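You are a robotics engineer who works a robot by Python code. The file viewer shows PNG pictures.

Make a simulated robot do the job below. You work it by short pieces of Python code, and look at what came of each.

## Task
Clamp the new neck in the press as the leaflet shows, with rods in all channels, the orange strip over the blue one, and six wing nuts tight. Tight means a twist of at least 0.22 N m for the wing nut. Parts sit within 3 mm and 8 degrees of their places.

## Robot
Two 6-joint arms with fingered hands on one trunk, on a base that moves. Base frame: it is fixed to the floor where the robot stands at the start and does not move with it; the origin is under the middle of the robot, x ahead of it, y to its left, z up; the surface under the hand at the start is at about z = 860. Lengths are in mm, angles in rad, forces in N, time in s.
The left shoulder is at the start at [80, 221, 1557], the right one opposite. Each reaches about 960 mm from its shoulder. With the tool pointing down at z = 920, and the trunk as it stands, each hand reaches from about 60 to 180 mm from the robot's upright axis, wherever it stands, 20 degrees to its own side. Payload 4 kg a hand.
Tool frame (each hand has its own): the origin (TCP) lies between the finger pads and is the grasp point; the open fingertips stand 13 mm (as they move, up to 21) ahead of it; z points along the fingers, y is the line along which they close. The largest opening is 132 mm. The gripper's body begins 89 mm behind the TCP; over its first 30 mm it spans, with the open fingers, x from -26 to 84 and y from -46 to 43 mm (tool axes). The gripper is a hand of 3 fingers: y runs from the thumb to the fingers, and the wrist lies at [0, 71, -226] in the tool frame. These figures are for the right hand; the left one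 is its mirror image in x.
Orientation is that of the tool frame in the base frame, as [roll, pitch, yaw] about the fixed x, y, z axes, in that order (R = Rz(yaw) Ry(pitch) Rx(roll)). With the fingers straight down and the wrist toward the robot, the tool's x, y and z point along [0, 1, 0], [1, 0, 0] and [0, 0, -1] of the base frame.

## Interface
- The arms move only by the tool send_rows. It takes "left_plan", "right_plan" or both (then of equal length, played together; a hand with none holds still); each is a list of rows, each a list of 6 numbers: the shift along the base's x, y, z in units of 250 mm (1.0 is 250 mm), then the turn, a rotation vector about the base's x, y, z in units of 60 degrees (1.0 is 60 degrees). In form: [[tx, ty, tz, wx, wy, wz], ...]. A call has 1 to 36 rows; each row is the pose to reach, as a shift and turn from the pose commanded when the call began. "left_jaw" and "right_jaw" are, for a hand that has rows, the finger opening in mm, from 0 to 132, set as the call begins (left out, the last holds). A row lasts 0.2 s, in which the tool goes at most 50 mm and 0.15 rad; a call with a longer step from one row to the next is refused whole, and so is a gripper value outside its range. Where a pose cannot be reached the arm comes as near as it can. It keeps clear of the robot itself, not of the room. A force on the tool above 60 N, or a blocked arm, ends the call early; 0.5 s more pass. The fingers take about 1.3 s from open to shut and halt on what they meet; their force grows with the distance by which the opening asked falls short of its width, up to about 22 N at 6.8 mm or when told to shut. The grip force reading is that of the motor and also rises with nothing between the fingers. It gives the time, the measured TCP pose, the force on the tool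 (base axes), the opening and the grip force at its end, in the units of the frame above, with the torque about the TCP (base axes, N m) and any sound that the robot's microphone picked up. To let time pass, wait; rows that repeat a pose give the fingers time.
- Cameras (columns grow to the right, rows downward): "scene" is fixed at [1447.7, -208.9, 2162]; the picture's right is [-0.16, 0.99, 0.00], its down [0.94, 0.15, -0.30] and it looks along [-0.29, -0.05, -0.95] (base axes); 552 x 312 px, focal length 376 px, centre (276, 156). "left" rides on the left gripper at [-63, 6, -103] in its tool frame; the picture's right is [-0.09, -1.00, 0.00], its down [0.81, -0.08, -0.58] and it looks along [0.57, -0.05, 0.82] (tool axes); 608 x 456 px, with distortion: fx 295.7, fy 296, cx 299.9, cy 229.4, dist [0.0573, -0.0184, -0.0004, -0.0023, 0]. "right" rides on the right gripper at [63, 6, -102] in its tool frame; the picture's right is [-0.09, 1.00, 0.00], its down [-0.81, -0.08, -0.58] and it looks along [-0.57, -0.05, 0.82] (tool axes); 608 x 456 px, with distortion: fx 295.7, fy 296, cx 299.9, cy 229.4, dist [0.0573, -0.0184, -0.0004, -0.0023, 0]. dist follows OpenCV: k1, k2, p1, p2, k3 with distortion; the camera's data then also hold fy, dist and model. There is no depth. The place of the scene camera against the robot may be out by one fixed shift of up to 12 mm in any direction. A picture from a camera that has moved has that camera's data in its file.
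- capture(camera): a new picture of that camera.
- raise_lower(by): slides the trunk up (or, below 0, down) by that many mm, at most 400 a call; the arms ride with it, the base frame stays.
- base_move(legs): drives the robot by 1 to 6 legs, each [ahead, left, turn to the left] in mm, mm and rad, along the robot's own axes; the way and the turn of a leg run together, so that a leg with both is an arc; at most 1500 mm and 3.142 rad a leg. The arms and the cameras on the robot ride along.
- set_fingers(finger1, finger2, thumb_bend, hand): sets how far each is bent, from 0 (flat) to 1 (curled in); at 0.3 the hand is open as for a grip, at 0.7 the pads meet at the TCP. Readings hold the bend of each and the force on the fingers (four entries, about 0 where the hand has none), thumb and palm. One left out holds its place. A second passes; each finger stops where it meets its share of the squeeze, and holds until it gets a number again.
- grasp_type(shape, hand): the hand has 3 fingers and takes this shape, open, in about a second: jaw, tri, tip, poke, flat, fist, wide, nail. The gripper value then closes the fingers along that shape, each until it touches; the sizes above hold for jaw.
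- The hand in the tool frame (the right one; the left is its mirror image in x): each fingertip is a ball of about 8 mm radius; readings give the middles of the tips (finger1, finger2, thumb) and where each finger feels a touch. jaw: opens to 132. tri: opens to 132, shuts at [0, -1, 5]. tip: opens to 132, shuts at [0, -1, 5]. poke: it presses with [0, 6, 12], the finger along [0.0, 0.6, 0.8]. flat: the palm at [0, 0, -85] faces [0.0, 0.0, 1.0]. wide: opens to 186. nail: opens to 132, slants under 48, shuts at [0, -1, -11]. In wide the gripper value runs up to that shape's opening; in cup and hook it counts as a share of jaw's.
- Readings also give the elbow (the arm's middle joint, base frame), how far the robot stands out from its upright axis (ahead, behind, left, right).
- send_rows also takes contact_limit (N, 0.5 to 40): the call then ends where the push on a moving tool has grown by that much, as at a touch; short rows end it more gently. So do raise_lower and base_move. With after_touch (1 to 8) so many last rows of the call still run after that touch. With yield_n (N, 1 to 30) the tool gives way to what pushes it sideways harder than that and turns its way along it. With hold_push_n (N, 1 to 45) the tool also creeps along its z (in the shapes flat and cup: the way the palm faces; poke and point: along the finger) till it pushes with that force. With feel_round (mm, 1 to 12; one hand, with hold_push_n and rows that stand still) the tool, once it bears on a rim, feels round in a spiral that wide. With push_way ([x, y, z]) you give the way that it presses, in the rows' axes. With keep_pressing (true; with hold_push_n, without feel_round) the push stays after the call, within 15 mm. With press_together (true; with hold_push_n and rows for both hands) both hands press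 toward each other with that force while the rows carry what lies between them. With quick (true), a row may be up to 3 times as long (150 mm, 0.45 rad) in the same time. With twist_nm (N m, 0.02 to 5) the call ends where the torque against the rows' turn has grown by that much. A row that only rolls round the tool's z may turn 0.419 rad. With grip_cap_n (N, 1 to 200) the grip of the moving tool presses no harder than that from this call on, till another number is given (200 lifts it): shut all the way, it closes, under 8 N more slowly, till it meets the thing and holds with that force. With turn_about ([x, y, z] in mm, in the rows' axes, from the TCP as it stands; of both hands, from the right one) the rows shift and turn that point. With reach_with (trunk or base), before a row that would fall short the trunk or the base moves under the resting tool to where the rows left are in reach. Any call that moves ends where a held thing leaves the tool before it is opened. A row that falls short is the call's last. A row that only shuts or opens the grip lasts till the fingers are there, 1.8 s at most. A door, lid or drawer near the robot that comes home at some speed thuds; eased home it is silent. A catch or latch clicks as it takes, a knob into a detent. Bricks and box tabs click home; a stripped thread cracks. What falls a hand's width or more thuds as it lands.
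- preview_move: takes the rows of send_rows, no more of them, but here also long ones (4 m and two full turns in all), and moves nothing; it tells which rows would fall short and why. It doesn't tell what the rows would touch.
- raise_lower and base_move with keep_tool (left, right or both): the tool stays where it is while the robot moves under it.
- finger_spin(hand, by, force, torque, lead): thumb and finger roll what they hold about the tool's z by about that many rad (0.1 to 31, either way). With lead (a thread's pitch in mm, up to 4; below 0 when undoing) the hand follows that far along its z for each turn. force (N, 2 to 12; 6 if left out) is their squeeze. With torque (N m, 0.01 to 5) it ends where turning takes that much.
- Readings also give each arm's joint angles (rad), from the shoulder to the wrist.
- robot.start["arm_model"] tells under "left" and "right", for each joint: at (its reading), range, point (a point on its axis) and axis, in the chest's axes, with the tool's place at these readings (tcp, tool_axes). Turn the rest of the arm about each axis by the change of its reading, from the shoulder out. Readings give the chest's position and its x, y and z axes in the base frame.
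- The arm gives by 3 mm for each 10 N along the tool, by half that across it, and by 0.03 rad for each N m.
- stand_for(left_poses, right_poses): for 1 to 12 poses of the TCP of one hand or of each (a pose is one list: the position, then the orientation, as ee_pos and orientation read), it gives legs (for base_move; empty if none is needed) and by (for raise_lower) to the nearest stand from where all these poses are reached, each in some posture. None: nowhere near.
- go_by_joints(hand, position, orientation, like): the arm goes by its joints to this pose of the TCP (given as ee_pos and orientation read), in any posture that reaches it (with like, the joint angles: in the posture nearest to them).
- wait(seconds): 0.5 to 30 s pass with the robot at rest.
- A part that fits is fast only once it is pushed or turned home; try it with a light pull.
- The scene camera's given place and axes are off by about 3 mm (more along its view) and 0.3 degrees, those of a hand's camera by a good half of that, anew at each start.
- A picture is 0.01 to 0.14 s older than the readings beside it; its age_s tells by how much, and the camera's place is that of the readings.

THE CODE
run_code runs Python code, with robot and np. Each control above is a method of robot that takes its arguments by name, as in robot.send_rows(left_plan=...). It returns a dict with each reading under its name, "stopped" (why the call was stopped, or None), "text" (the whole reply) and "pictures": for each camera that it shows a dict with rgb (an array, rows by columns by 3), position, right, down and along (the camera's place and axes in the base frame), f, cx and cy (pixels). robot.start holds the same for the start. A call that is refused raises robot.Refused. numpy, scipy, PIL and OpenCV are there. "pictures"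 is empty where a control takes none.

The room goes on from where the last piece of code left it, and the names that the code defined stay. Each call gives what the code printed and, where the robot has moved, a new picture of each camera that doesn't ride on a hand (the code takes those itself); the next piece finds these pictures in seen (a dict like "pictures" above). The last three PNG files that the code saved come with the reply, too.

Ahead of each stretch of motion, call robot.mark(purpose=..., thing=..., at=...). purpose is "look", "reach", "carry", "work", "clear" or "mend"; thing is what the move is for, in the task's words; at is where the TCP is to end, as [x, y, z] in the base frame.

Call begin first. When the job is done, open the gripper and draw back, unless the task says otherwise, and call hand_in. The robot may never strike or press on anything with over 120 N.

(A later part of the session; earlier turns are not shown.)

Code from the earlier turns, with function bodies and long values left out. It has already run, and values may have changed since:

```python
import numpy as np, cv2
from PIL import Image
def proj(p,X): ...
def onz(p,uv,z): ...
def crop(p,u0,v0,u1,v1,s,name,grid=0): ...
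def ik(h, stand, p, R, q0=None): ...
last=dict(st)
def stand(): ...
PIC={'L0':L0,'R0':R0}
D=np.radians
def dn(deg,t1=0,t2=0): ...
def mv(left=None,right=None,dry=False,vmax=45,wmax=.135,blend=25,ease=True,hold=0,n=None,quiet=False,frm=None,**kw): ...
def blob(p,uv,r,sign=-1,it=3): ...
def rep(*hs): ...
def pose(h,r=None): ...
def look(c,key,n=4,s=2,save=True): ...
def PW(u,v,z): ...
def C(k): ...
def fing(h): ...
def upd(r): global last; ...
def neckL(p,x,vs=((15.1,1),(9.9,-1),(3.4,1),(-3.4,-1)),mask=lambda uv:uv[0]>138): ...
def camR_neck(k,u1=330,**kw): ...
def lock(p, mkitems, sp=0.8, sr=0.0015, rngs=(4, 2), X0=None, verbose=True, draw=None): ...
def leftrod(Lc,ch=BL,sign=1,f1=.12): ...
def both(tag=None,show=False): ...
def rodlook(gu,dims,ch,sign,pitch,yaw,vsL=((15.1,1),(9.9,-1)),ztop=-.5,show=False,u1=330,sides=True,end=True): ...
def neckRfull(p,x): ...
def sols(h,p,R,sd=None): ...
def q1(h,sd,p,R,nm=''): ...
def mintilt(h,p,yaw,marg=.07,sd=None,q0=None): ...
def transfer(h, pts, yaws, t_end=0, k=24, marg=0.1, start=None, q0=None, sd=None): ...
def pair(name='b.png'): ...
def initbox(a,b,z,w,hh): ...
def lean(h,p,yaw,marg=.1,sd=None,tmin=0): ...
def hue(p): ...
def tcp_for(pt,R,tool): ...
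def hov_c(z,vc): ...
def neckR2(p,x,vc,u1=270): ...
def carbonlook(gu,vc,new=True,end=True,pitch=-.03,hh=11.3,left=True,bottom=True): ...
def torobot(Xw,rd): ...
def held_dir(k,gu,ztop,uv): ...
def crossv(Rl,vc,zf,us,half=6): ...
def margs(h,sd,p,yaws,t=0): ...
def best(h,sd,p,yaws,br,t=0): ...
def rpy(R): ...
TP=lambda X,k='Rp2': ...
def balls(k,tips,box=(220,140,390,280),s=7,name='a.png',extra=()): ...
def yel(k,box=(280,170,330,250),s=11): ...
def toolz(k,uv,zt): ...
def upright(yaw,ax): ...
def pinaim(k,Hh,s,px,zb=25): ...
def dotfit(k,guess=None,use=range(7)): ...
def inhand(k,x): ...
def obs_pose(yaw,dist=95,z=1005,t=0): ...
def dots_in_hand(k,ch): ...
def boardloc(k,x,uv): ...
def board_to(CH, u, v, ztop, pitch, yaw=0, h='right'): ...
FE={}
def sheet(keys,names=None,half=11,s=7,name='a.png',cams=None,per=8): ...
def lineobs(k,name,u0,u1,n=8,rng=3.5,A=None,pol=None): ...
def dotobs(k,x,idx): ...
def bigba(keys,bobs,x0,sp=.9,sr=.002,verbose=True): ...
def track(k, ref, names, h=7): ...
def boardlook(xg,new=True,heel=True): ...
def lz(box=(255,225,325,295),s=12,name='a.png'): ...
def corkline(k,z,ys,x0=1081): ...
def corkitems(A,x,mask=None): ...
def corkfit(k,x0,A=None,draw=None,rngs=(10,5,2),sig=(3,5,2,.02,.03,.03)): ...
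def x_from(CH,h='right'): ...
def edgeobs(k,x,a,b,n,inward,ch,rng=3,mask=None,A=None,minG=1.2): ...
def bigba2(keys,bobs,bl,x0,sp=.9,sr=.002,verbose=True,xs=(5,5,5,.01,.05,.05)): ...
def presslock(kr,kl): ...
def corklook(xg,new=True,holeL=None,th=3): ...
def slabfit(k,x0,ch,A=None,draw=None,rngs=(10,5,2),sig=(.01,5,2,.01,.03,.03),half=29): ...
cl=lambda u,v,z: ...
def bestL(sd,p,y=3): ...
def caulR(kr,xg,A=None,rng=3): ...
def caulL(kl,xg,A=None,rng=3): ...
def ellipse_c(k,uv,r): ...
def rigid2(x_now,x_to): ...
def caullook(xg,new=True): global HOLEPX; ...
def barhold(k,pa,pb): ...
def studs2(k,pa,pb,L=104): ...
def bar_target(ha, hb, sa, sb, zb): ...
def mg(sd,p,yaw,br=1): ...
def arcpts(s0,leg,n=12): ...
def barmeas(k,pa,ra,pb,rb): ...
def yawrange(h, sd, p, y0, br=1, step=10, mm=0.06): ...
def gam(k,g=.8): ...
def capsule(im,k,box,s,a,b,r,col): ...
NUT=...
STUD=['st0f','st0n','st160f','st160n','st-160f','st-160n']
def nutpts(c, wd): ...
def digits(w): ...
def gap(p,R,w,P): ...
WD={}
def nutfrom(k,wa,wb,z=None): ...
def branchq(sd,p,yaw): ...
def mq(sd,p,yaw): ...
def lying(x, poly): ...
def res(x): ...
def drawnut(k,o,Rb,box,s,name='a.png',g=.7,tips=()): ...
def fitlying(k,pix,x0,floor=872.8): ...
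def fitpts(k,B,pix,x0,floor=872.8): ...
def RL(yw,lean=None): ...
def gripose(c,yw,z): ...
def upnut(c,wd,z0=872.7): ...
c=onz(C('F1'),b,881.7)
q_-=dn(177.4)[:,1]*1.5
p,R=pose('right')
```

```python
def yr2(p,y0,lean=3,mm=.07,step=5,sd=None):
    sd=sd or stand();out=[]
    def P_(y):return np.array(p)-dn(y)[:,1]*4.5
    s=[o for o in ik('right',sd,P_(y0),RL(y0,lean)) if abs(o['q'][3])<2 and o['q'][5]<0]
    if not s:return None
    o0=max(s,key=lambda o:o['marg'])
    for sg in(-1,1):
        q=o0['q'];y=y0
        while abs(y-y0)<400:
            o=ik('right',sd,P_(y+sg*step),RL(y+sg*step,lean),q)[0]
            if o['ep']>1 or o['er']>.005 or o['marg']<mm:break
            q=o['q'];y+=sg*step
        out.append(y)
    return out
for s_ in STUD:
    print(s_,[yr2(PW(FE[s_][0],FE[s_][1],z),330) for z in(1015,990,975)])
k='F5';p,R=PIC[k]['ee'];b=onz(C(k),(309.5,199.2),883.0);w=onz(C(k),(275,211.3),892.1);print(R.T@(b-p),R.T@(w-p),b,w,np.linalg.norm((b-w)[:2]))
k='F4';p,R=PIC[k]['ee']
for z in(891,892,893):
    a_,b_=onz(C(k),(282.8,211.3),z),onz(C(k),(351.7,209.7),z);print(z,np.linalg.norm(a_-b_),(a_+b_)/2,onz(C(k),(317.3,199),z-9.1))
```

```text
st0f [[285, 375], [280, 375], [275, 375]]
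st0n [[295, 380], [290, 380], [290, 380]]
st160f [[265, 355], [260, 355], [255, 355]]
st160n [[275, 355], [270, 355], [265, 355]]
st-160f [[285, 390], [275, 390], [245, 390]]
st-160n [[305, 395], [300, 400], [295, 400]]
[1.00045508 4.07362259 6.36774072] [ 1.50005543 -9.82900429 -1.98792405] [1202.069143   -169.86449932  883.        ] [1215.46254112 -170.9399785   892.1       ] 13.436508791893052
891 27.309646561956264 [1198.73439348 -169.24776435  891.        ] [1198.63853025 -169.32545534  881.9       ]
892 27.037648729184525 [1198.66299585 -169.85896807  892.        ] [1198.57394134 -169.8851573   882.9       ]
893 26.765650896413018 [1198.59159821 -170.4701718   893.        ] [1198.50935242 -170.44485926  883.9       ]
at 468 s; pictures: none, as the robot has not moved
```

```python
def studp(s_):return PW(*FE[s_][:2],974.0)
def nutpose(P,yw,nb,lean=3):
    R=RL(yw,lean);return np.array(P,float)-R@nb,R
nb=np.array([0.6,5.4,16.0])
S='st160f';YW=352
hv=nutpose(studp(S)+[0,0,20]+dn(YW)[:,1]*9,YW,nb)
robot.mark(purpose='carry',thing='wing nut',at=list(map(float,nutpose(studp(S),YW,nb)[0])))
W=[(np.array([1203,-185,925.]),RL(208)),(np.array([1190,-250,968.]),RL(250)),(np.array([1162,-400,1015.]),RL(305)),hv]
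mv(right=W,hold=1,blend=30);fing('right')
look('right','F7',n=8,save=True)
crop(gam('F7',.8),255,140,360,230,11,'a.png',5);print(proj(C('F7'),studp(S)))
```

```text
plan right n 26 minmarg 0.11 maxdq 0.12 elbowz 1201 err 0.0 q end [-0.04 -0.1   1.87 -0.21 -1.05 -2.84] elbow [1567. -471. 1201.]
  >> ["right joints allow a turn about the tool's z of: [1.396, -0.349]", 'stopped in row 23 (right hand): the held thing left the tool; the commanded pose is now the measured one']
t 472.5 stopped stopped in row 23 (right hand): the held thing left the tool; the commanded pose is now the measured one | stand [1667.9   -685.4     -3.054 1577.2  ]
  right [1154.8 -449.5 1013.1] rd- [0.4 0.7 0.7] yaw -33.09 z [-0.038  0.03 ] F [-0.2, -0.4, 0.0] T [-0.07, -0.03, 0.04] w 0.0 g 0.7 q [ 0.02 -0.09  1.87 -0.46 -1.18 -2.46]
  tips [[12.2, 4.0, 4.3], [-12.4, 4.2, 5.1], [0.4, -11.0, 3.4]] ff [0.1, 0.1, 0.0, 0.0, 0.0, 0.0] touch None
[338.97560458 247.20566519]
at 473 s; pictures: scene, F7.png, a.png
```

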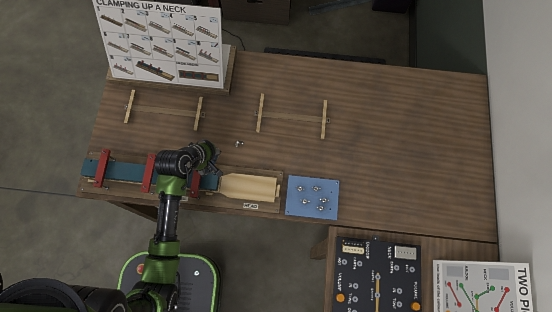

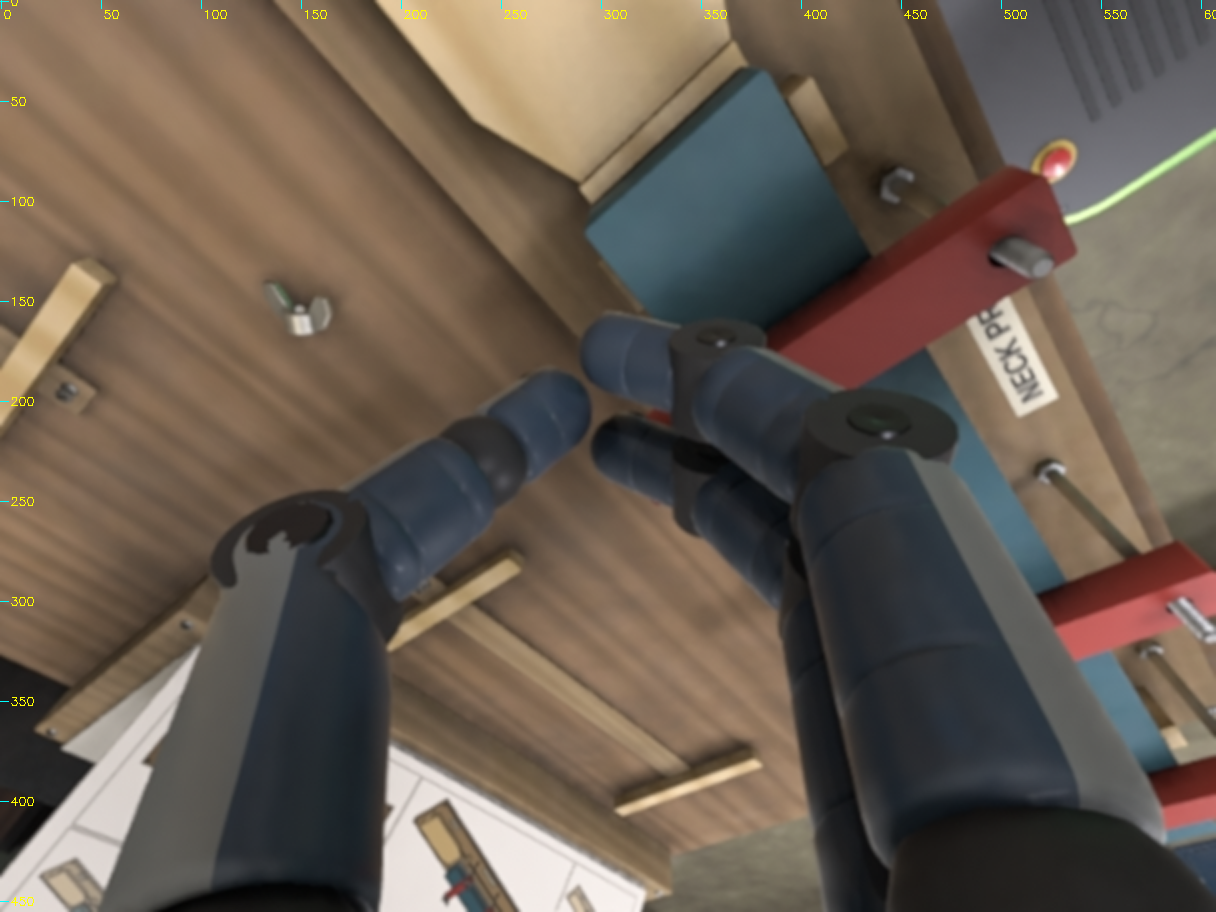

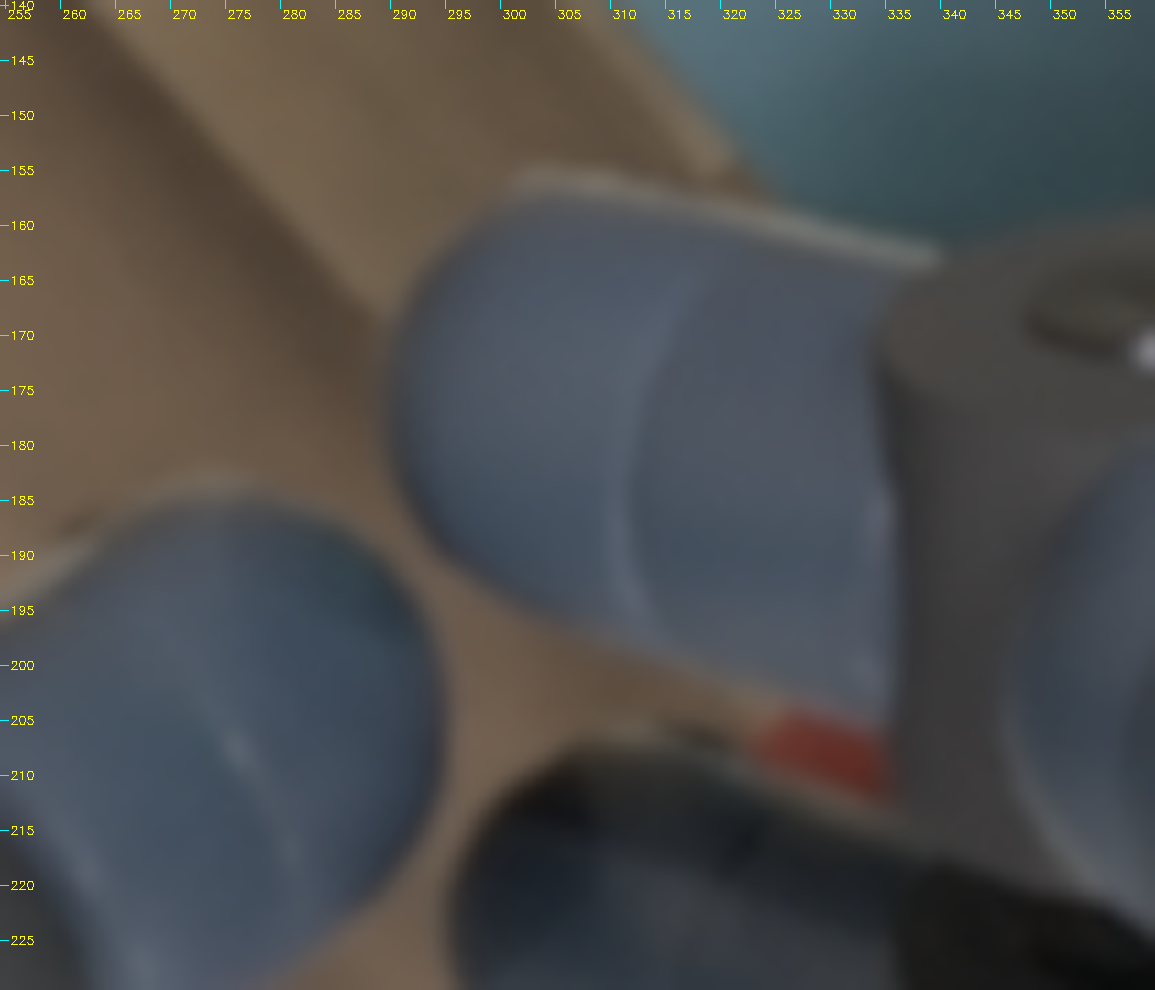

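```python
print('fallen nut',onz(C('F7'),(150,158),867))
LEAN=5.
def gripose(c,yw,z):
    q=np.array([c[0],c[1],0.])-dn(yw)[:,1]*10.0;q[2]=z;return q,RL(yw)
hE=gripose(NUT['E'],WD['E']+180,899)
robot.mark(purpose='reach',thing='wing nut',at=[float(hE[0][0]),float(hE[0][1]),873])
W=[(np.array([1175,-300,985.]),RL(295)),(hE[0]+[0,-10,25],RL(272)),hE]
mv(right=W,dry=True)
r=upd(robot.grasp_type(shape='nail',hand='right'))
mv(right=W,right_jaw=27,hold=1,grip_cap_n=200);fing('right')
look('right','E1',save=False)
drawnut('E1',*upnut(NUT['E'],WD['E'],873.9),(230,140,400,280),7,tips=[(t_,8) for t_ in last['right_fingertips']]);
```

```text
fallen nut [1019.99854044 -393.79200126  867.        ]
  plan right n 11 minmarg 0.58 maxdq 0.13 elbowz 1200 err 0.0 q end [ 0.7   0.25  1.12 -0.76 -1.02 -1.86] elbow [1463. -398. 1223.]
dry ok True
  plan right n 11 minmarg 0.59 maxdq 0.14 elbowz 1200 err 0.0 q end [ 0.7   0.25  1.12 -0.76 -1.02 -1.86] elbow [1463. -398. 1223.]
  >> ["right joints allow a turn about the tool's z of: [1.745, -0.698]"]
t 476.0 stopped None | stand [1666.6   -683.9     -3.054 1577.6  ]
  right [1196.  -119.6  899.1] rd- [ 0.6 -0.5 -0.9] yaw -91.34 z [0.002 0.089] F [0.4, 0.1, -0.3] T [0.0, -0.01, 0.03] w 27.7 g 0.1 q [ 0.7   0.25  1.12 -0.77 -1.02 -1.86]
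  tips [[11.7, 20.8, -10.8], [-11.2, 22.3, -11.2], [0.4, -23.0, -11.5]] ff [0.0, 0.1, 0.1, 0.1, 0.1, 0.1] touch None
at 476 s; pictures: scene, a.png
```

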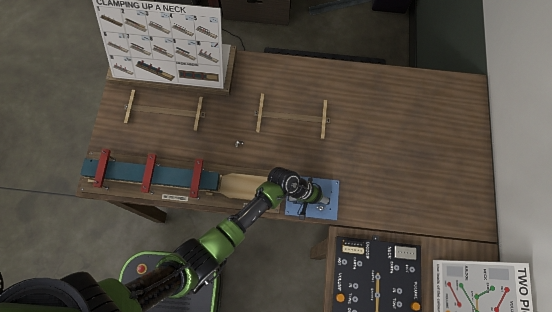

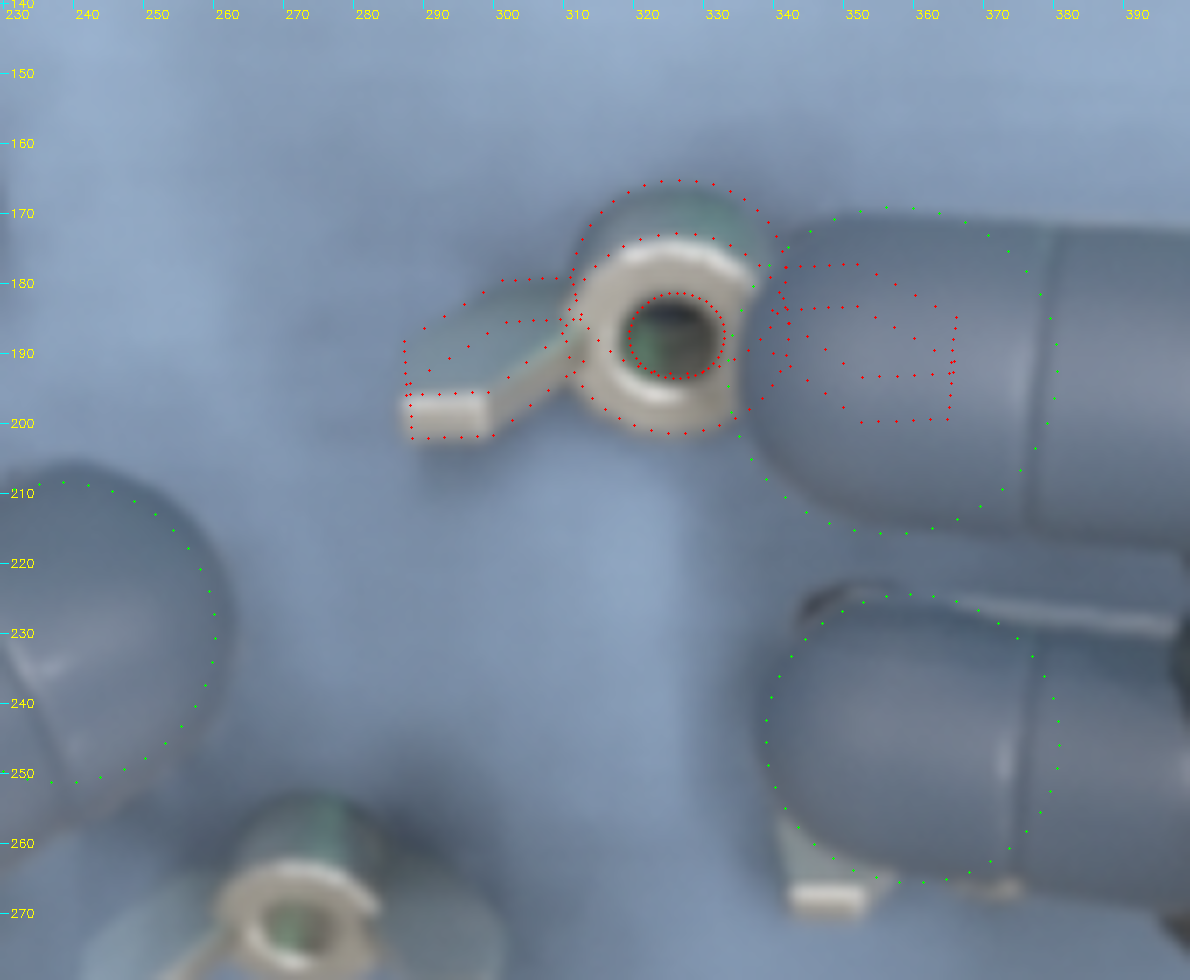

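```python
b=blob(PIC['E1'],(324,188),6.3);c=onz(C('E1'),b,882.9);print(b,c)
q_,R_=gripose(c,WD['E']+180,871.3)
r=mv(right=[(q_+[0,0,20],R_),(q_,R_)],right_jaw=27,vmax=5,blend=3,contact_limit=2.0);fing('right')
look('right','E2',save=False)
drawnut('E2',*upnut(c,WD['E'],873.9),(230,160,410,285),6,tips=[(t_,8) for t_ in last['right_fingertips']]);
```

```text
[325.82468902 187.87826644] [1196.7801644  -129.75817371  882.9       ]
  plan right n 8 minmarg 0.96 maxdq 0.02 elbowz 1223 err 0.0 q end [ 0.7   0.28  0.99 -0.81 -0.95 -1.78] elbow [1454. -391. 1227.]
  >> ["right joints allow a turn about the tool's z of: [1.222, -0.698]", "stopped in row 8 (right hand): the force on the tool changed by as much as was asked; the commanded pose now lies on the row's line, as far along as the tool got"]
t 478.5 stopped stopped in row 8 (right hand): the force on the tool changed by as much as was asked; the commanded pose now lies on the row's line, as far along as the tool got | stand [1666.8   -684.2     -3.054 1577.6  ]
  right [1197.7 -118.8  872.7] rd- [-0.1  0.7 -0.3] yaw -91.37 z [0.002 0.089] F [-0.7, -0.4, 2.3] T [-0.05, -0.01, -0.01] w 27.2 g 0.2 q [ 0.7   0.28  1.   -0.81 -0.95 -1.78]
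  tips [[11.7, 20.8, -10.8], [-12.8, 21.0, -10.1], [0.4, -23.0, -11.5]] ff [0.5, 0.9, 0.0, 0.0, 0.0, 0.0] touch [[12.1, 21.8, -3.2], [-11.7, 21.1, -2.7], None]
at 479 s; pictures: scene, a.png
```

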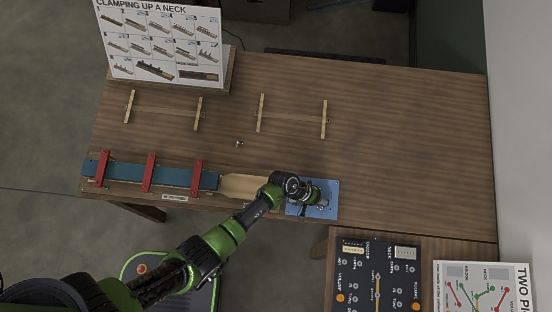

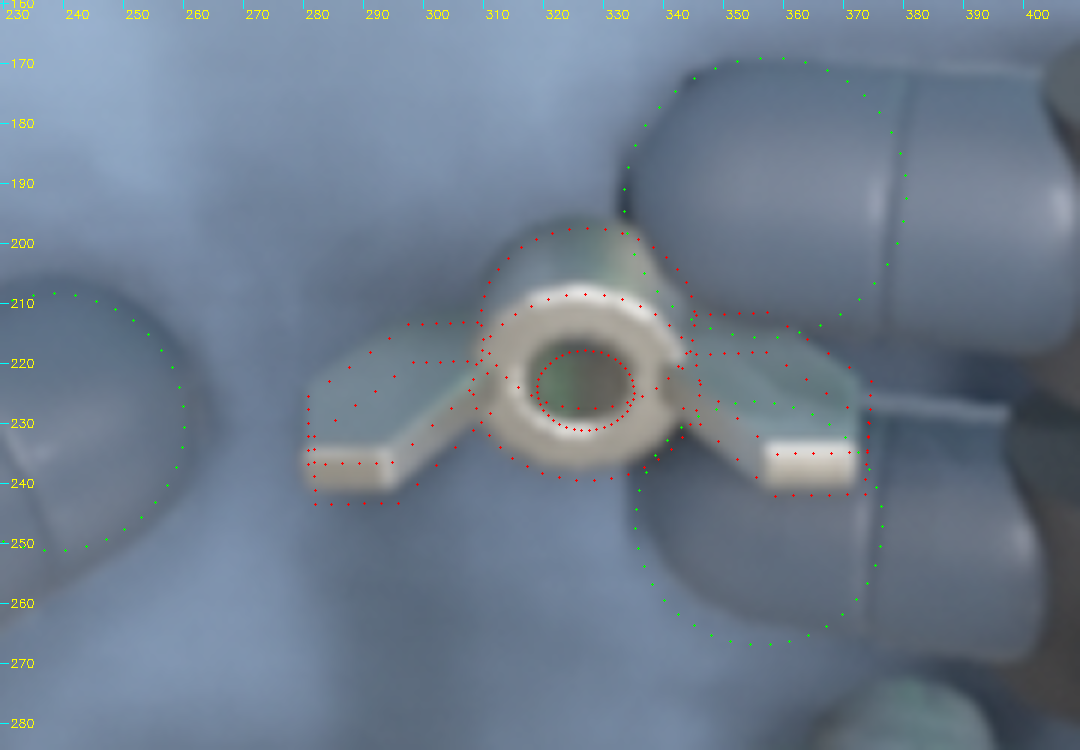

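```python
p,R=pose('right')
mv(right=[(p-[0,0,0.6],R)],right_jaw=12,grip_cap_n=6,n=2,hold=1,quiet=True);rep('right');fing('right')
look('right','E3',n=8,save=False)
drawnut('E3',*upnut(c,WD['E'],873.9),(230,160,410,285),6,tips=[(t_,8) for t_ in last['right_fingertips']]);
```

```text
>> ["right joints allow a turn about the tool's z of: [1.047, -0.698]"]
t 479.7 stopped None | stand [1666.7   -684.      -3.054 1577.6  ]
  right [1197.9 -119.5  872.1] rd- [ 0.4  0.9 -0. ] yaw -91.33 z [0.003 0.09 ] F [-0.3, 0.0, -0.6] T [0.01, -0.04, -0.02] w 15.7 g 6.1 q [ 0.7   0.28  0.99 -0.81 -0.95 -1.78]
  tips [[12.1, 14.6, -11.4], [-12.3, 14.3, -10.6], [0.3, -16.4, -13.8]] ff [2.0, 1.8, 0.1, 0.0, 3.3, 0.0] touch [[5.7, 11.8, -11.2], [-5.2, 13.4, -10.7], [-0.8, -8.3, -14.4]]
at 480 s; pictures: scene, a.png
```

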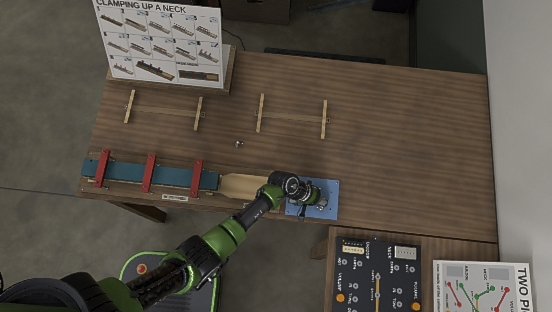

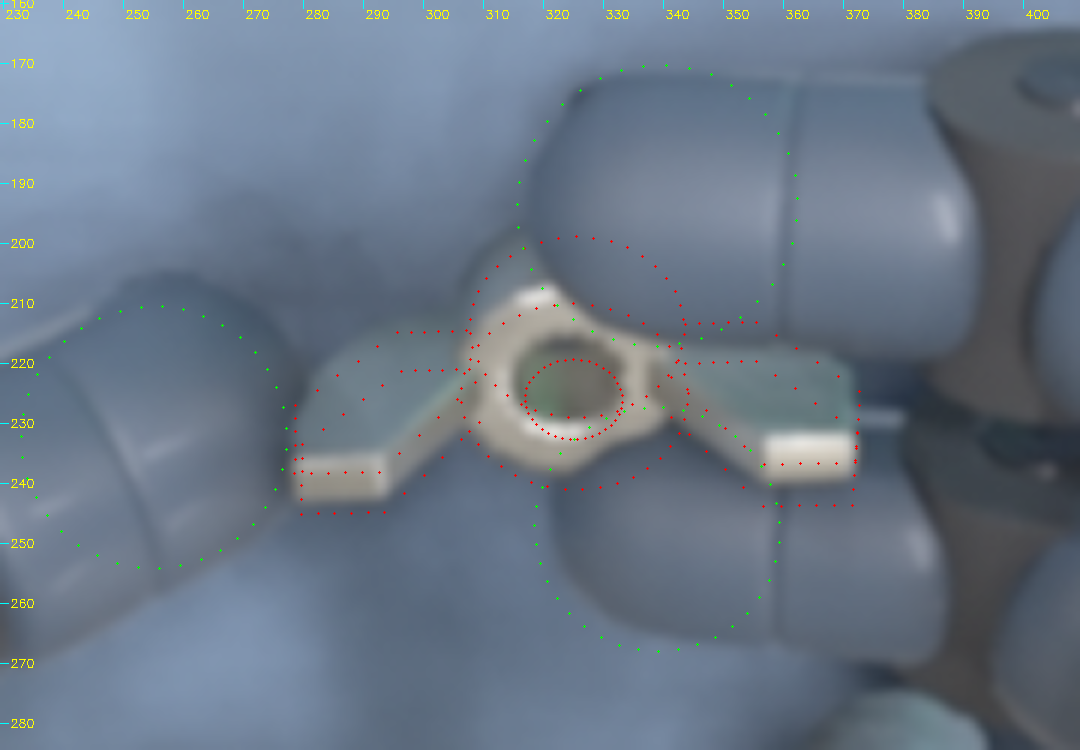

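```python
robot.mark(purpose='carry',thing='wing nut',at=list(map(float,PW(160,-52,973))))
p,R=pose('right')
mv(right=[(p+[0,0,5],R)],n=2,quiet=True);rep('right');fing('right')
look('right','E4',n=4,save=False)
r=upd(robot.wait(seconds=6));rep('right');fing('right')
look('right','E5',n=4,save=False)
Image.fromarray(np.vstack([crop(gam(k,.7),260,190,390,255,8,None,5) for k in('E3','E4','E5')])).save('a.png')
```

```text
>> ["right joints allow a turn about the tool's z of: [1.222, -0.698]"]
t 480.6 stopped None | stand [1666.7   -684.      -3.054 1577.6  ]
  right [1197.8 -118.8  876.9] rd- [1.  0.6 0.1] yaw -91.30 z [0.002 0.091] F [0.3, 0.3, 0.6] T [-0.01, -0.01, 0.0] w 15.1 g 6.1 q [ 0.7   0.27  1.02 -0.8  -0.96 -1.79]
  tips [[12.1, 14.6, -11.4], [-12.3, 14.3, -10.6], [0.3, -15.0, -12.6]] ff [2.3, 2.5, 0.0, 0.1, 3.7, 0.0] touch [[5.8, 12.0, -9.8], [-5.8, 12.4, -10.4], [0.4, -8.5, -14.6]]
t 486.6 stopped None | stand [1666.6   -683.9     -3.054 1577.6  ]
  right [1197.8 -118.7  876.9] rd- [1.  0.7 0.1] yaw -91.31 z [0.002 0.091] F [-0.3, 0.0, -0.2] T [-0.02, 0.0, 0.0] w 15.1 g 6.2 q [ 0.7   0.27  1.02 -0.8  -0.96 -1.79]
  tips [[12.1, 14.6, -11.4], [-12.3, 14.3, -10.6], [0.3, -15.0, -12.6]] ff [2.4, 2.5, 0.0, 0.1, 3.9, 0.0] touch [[5.5, 11.6, -9.9], [-6.1, 11.9, -9.9], [0.3, -8.3, -14.1]]
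at 487 s; pictures: scene, a.png
```

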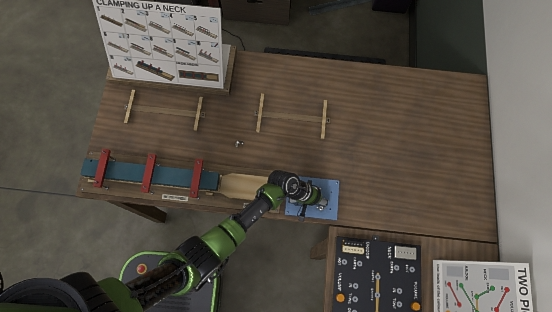

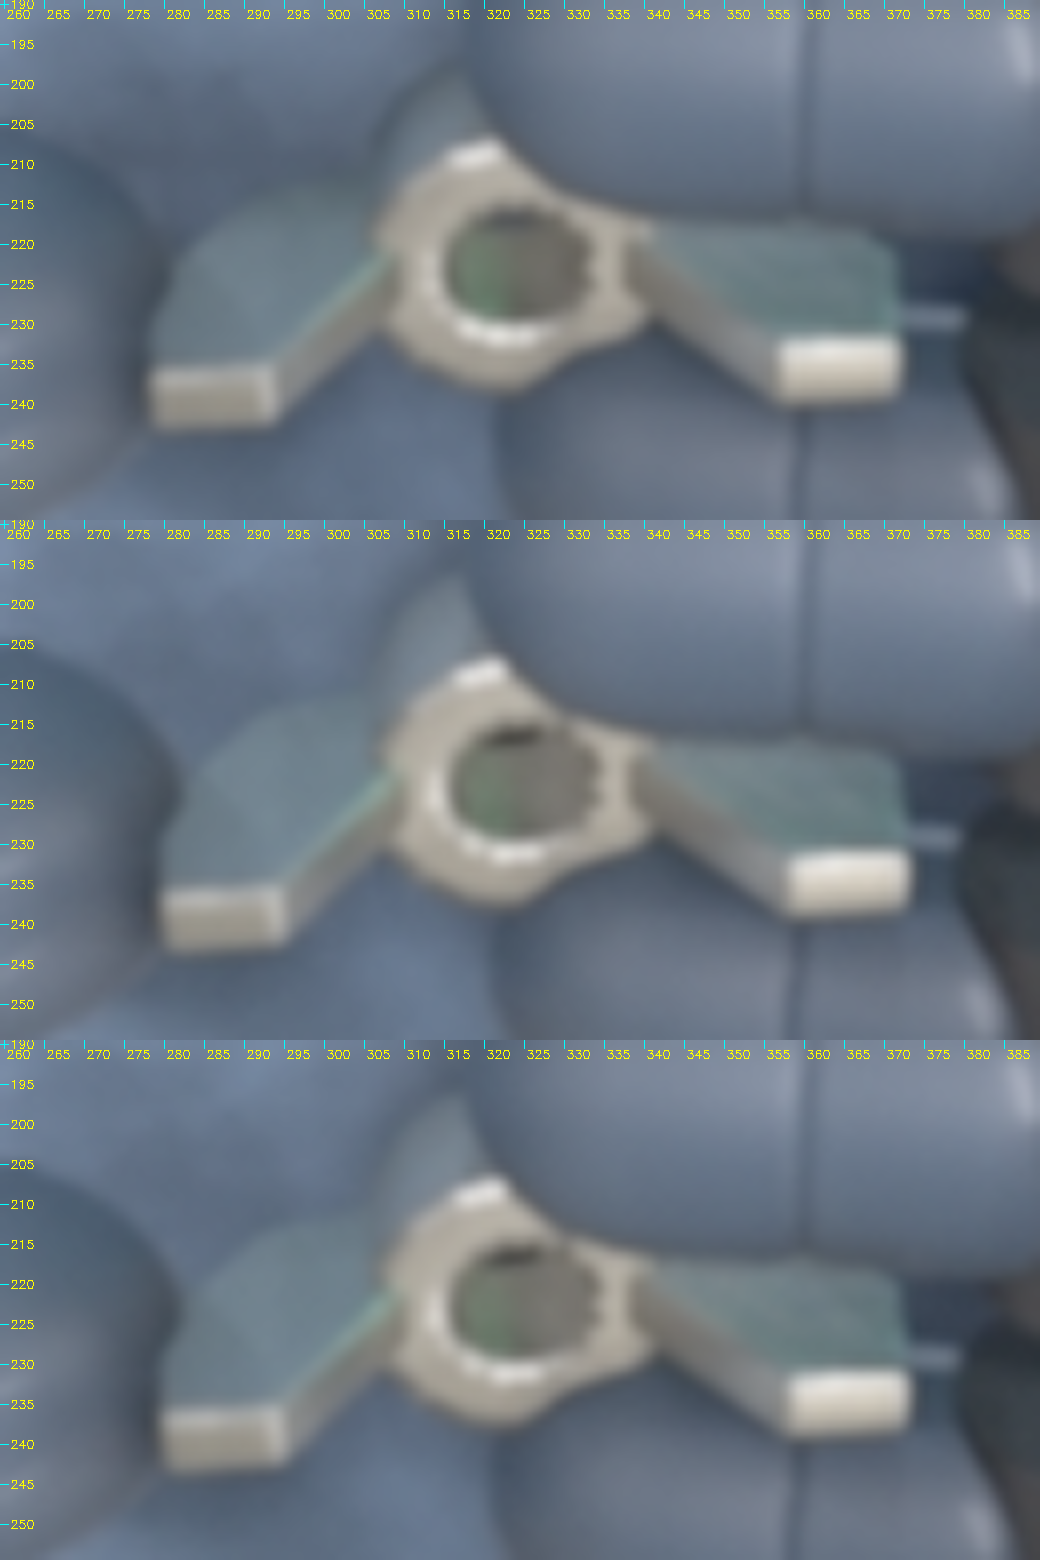

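```python
def nut_in_tool(k,bore,wa,wb):
    # depth from the wing spacing (27 mm), tilt from the offset of the bore against the wing tops
    A=C(k);p,R=PIC[k]['ee'];up=np.array([0,0,1.])
    m,wd,L=nutfrom(k,wa,wb);b=onz(A,bore,m[2]-9.1)
    return R.T@(b-p),R.T@(m-p),wd,(m-b)[:2]
print(nut_in_tool('E2',(326,222.8),(288.3,237.8),(364.7,236.8)))
print(nut_in_tool('E3',(323.8,222.7),(286,239),(364.3,235.7)))
print(nut_in_tool('E5',(324.3,222.3),(287,239),(365.5,234.5)))
for k,px in(('E3',(323.8,222.7)),):
    p,R=PIC[k]['ee'];b=onz(C(k),px,882.8);print(R.T@(b-p),R.T@(b-[0,0,9]-p))
nb=np.array([1.2,10.2,-2.0])
S='st160f';YW=350
hv=nutpose(studp(S)+[0,0,20]+dn(YW)[:,1]*10,YW,nb,5)
p,R=pose('right')
W=[(p+[0,0,30],R),(np.array([1150,-290,965.]),RL(305)),(np.array([1136,-440,1002.]),RL(338)),hv]
mv(right=W,hold=1,blend=25);fing('right')
look('right','E6',n=8,save=True)
crop(gam('E6',.8),255,150,390,255,9,'a.png',5);print(proj(C('E6'),studp(S)))
```

```text
(array([-1.20403745,  9.79873425, -8.82381789]), array([ -1.2365395 ,   9.10058473, -17.89765435]), np.float64(88.12615318707327), array([-0.03452688, -0.10855876]))
(array([  0.43951564,   8.89104905, -11.06845851]), array([  0.48880349,   8.49323406, -20.16975969]), np.float64(90.32403503448542), array([ 0.03076732, -0.42827869]))
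(array([  0.70384742,   9.0779074 , -11.2211279 ]), array([  0.83370605,   8.85304505, -20.3385558 ]), np.float64(91.43827139140407), array([ 0.11921069, -0.60885674]))
[  0.75767179   8.87479776 -11.53798198] [ 0.74919161  9.68926061 -2.57491451]
  plan right n 14 minmarg 0.24 maxdq 0.16 elbowz 1201 err 0.0 q end [-0.05 -0.11  1.82 -0.27 -0.97 -2.76] elbow [1570. -470. 1201.]
  >> ["right joints allow a turn about the tool's z of: [1.745, -0.175]"]
t 490.2 stopped None | stand [1668.2   -684.5     -3.054 1578.1  ]
  right [1141.6 -503.9  993.7] rd- [ 0.2 -0.   0.3] yaw -9.84 z [-0.077  0.014] F [0.0, 0.5, 0.2] T [-0.02, -0.04, 0.02] w 14.9 g 6.0 q [-0.05 -0.1   1.82 -0.26 -0.98 -2.77]
  tips [[12.1, 14.6, -11.4], [-12.3, 14.3, -10.6], [0.3, -15.0, -12.6]] ff [2.3, 2.4, 0.0, 0.1, 3.5, 0.0] touch [[6.3, 12.2, -10.8], [-6.4, 12.2, -10.3], [-0.7, -7.3, -14.0]]
[300.97844875 183.57068922]
at 490 s; pictures: scene, E6.png, a.png
```

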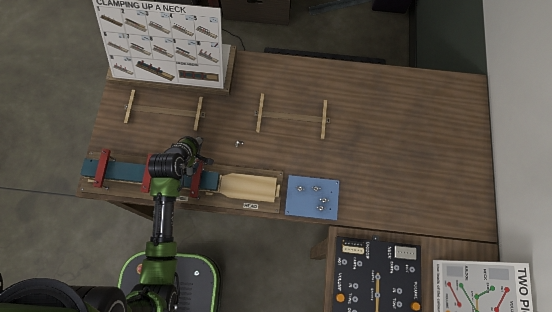

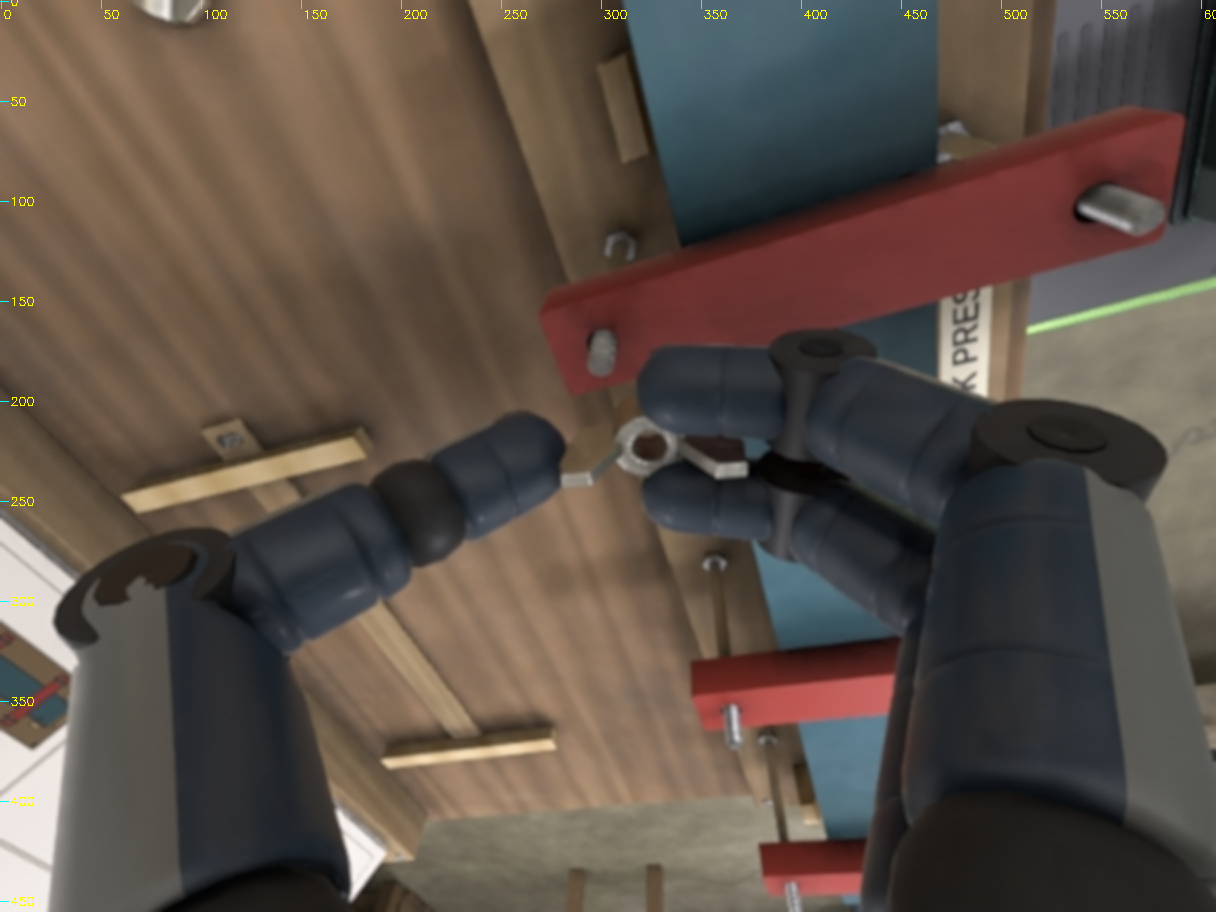

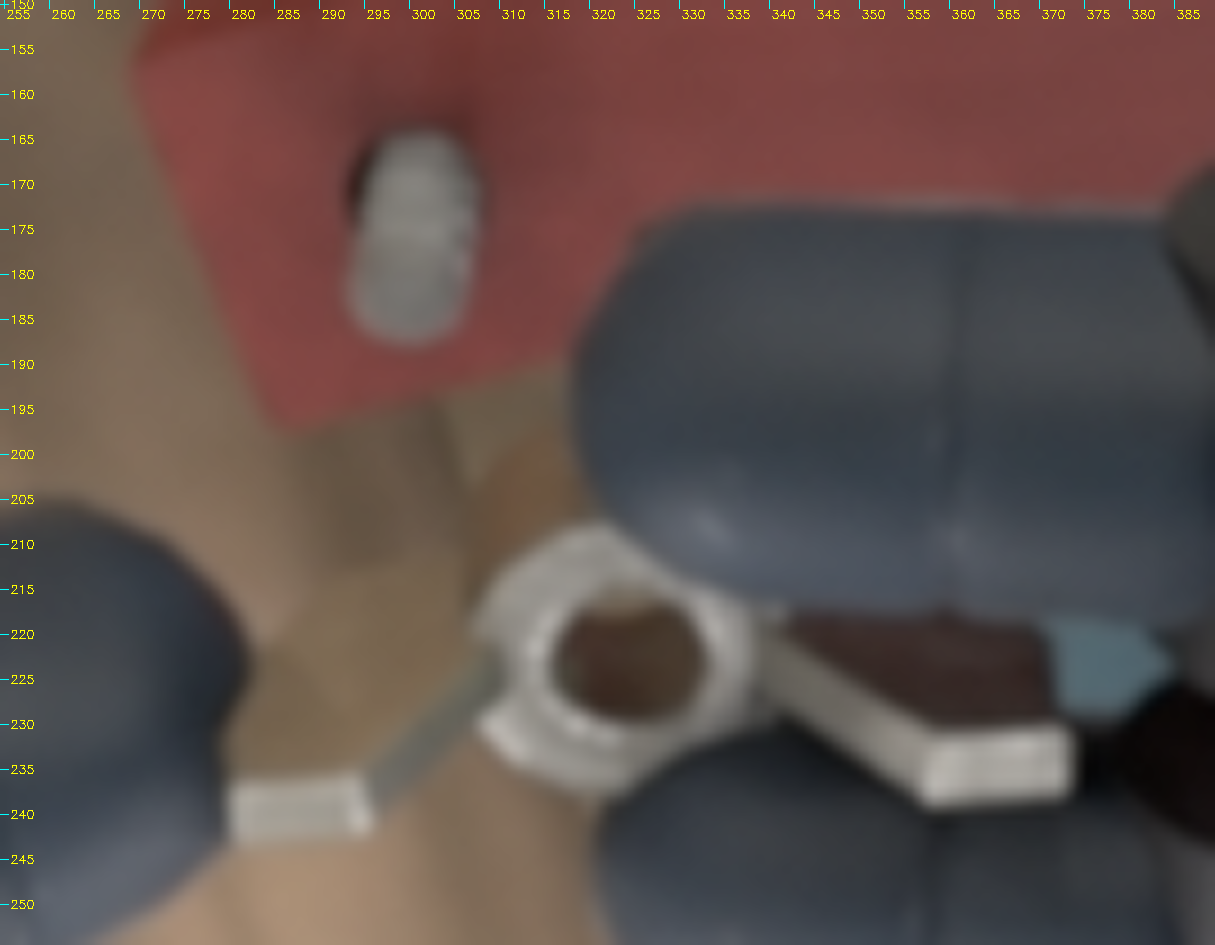

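```python
def studsheet(k,names=None,corr_=np.zeros(3),s=14,h=13):
    ims=[]
    for n_ in names or STUD:
        uv=proj(C(k),studp(n_)+corr_)
        if not(np.isfinite(uv).all() and h<uv[0]<608-h-1 and h<uv[1]<456-h-1):continue
        u,v=int(round(uv[0])),int(round(uv[1]));im=crop(gam(k,.9),u-h,v-h,u+h+1,v+h+1,s,None,5).copy()
        an=np.linspace(0,2*np.pi,24)
        for r_,dz_,col in((2.3,0,(255,0,0)),(3,-.7,(0,255,0))):
            for a,b in proj(C(k),studp(n_)+corr_+np.c_[r_*np.cos(an),r_*np.sin(an),np.full(24,dz_)]):cv2.circle(im,(int((a-u+h+.5)*s),int((b-v+h+.5)*s)),1,col,-1)
        cv2.putText(im,n_,(30,im.shape[0]-8),0,.6,(0,255,255),1);ims.append(im);print(n_,uv.round(1))
    Image.fromarray(np.hstack(ims)).save('a.png')
studsheet('E6')
```

```text
st0f [367.9 373.3]
st0n [531.7 360.1]
st160f [301.  183.6]
st160n [575.7 110.1]
at 490 s; pictures: a.png
```

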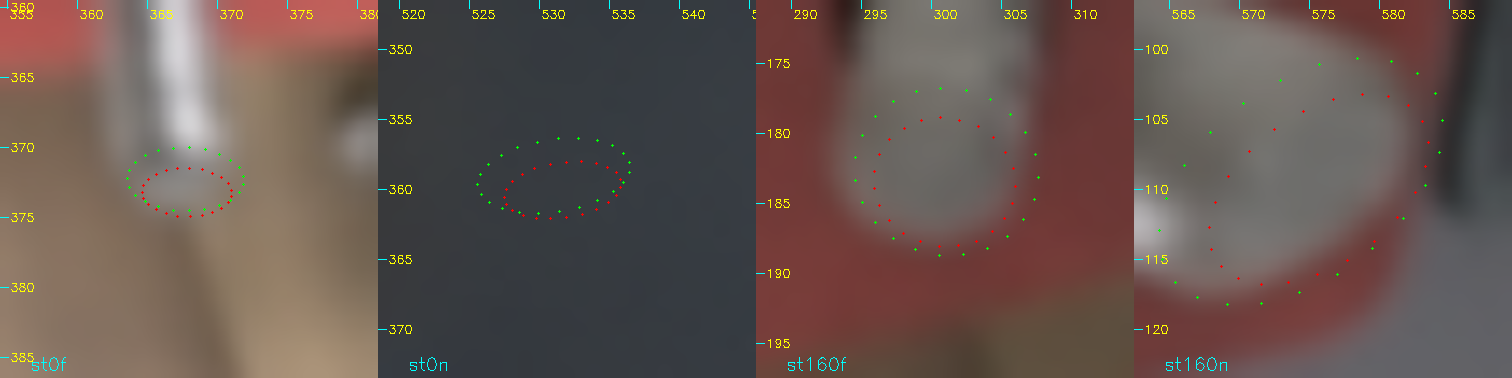

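```python
Image.fromarray(np.vstack([crop(gam(k,.8),270,205,380,250,14,None,5) for k in('E2','E6')])).save('a.png')
```

```text
at 490 s; pictures: a.png
```

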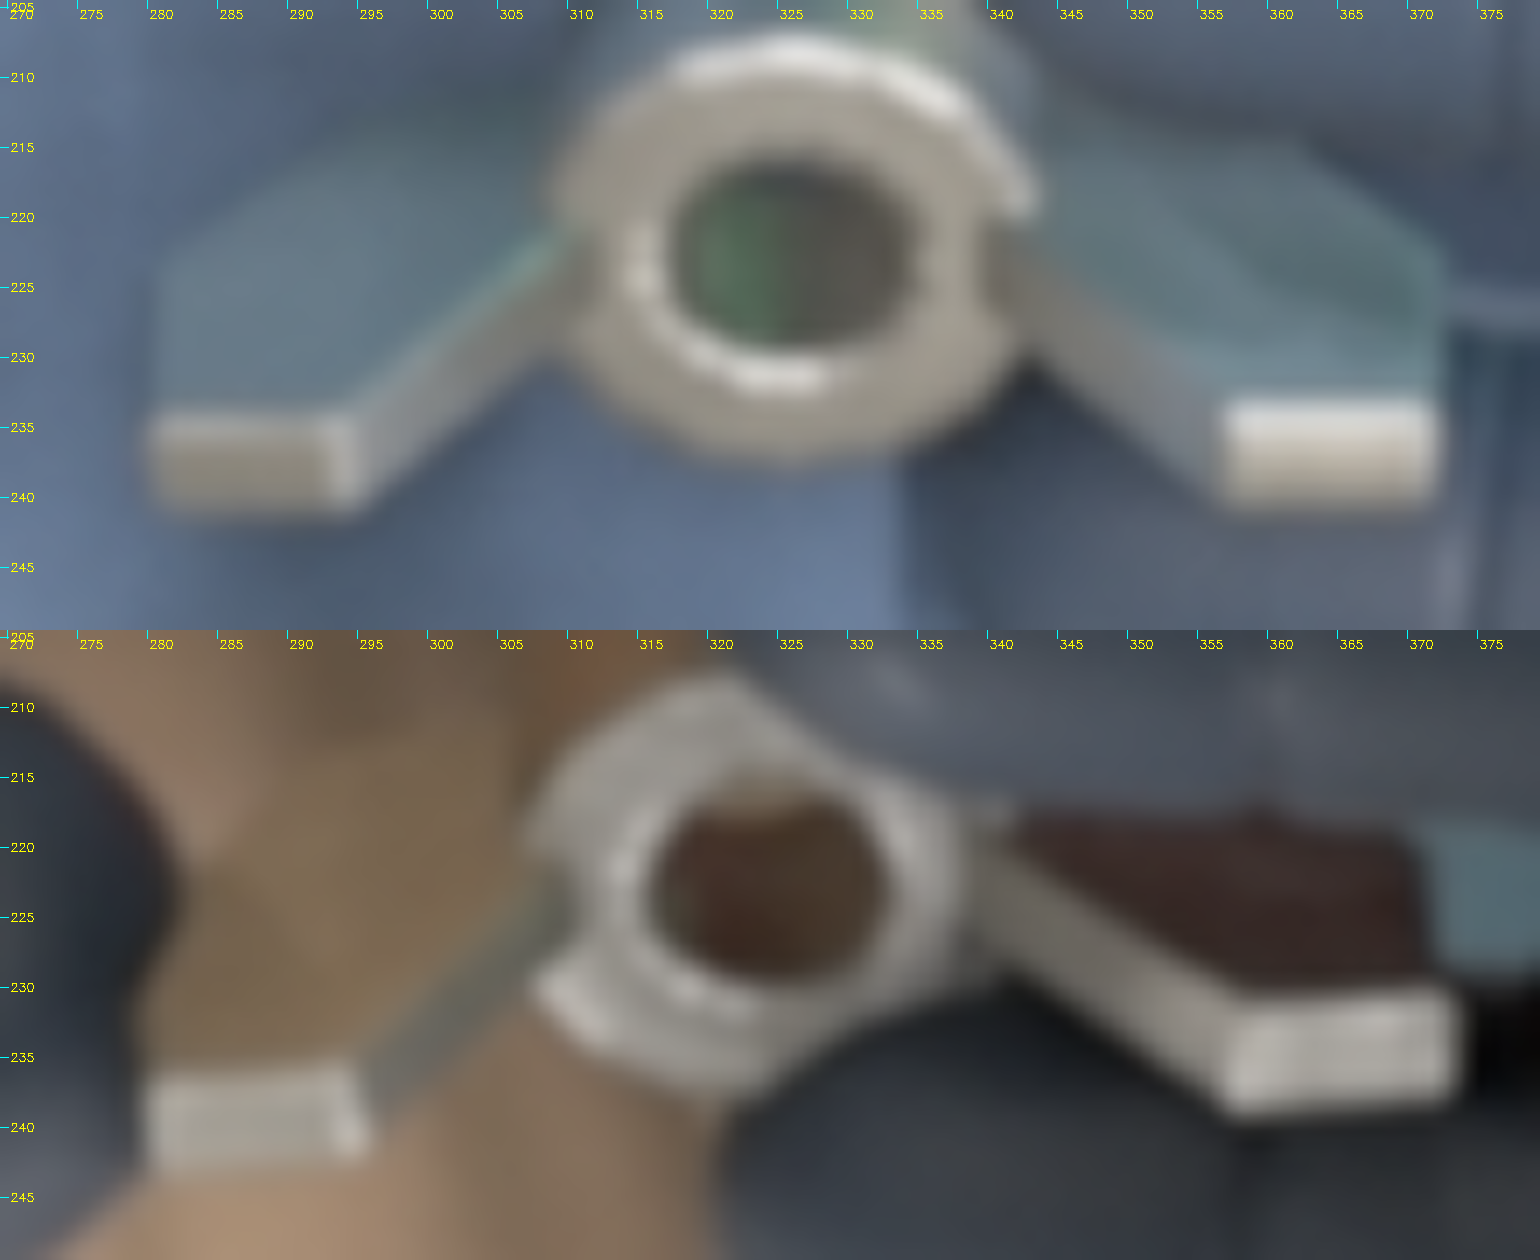

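```python
k='E6';ST=onz(C(k),(299.9,183.0),973.7);cor=ST-studp('st160f');print('corr',cor)
bt=toolz(k,(324.2,222.8),-12.0);ln=1.5;nb=bt+9*np.array([0,np.sin(D(ln)),np.cos(D(ln))]);print(bt,nb)
def losdir(R,nb):
    A=C(k);e,Rk=PIC[k]['ee'];ct=Rk.T@(A['position']-e);v=R@(nb-ct);return v/np.linalg.norm(v)
R_=RL(351,ln);los=losdir(R_,nb);print(los)
tp=ST-los*4.5-R_@nb
mv(right=[(tp+[0,0,5],R_),(tp,R_)],vmax=8,blend=3,hold=1)
look('right','E7',n=8,save=False)
studsheet('E7',corr_=cor)
p,R=pose('right');print('nut base - stud',(p+R@nb-ST).round(2),'wanted',(-los*4.5).round(2))
crop(gam('E7',.8),255,150,390,255,9,'b.png',5);
```

```text
corr [-0.46665252  0.2448497  -0.3       ]
[  1.0131051    9.00293602 -12.        ] [ 1.0131051   9.23852856 -3.00308408]
[-0.07441599 -0.5194051  -0.85128174]
  plan right n 6 minmarg 0.18 maxdq 0.03 elbowz 1201 err 0.0 q end [-0.02 -0.05  1.72 -0.21 -0.98 -2.82] elbow [1549. -473. 1202.]
  >> ["right joints allow a turn about the tool's z of: [1.92, 0.0]"]
t 491.7 stopped None | stand [1668.1   -684.4     -3.054 1578.1  ]
  right [1130.1 -498.3  974.4] rd- [-0.3 -0.7 -0.8] yaw -8.87 z [-0.03  0.  ] F [0.2, -0.8, 0.0] T [0.01, 0.01, 0.03] w 14.9 g 6.0 q [-0.02 -0.04  1.72 -0.2  -0.97 -2.83]
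st0f [383.5 400.1]
st0n [555.3 383.3]
st160f [326.9 210.9]
nut base - stud [-1.02  2.89  3.42] wanted [0.33 2.34 3.83]
at 492 s; pictures: scene, a.png, b.png
```

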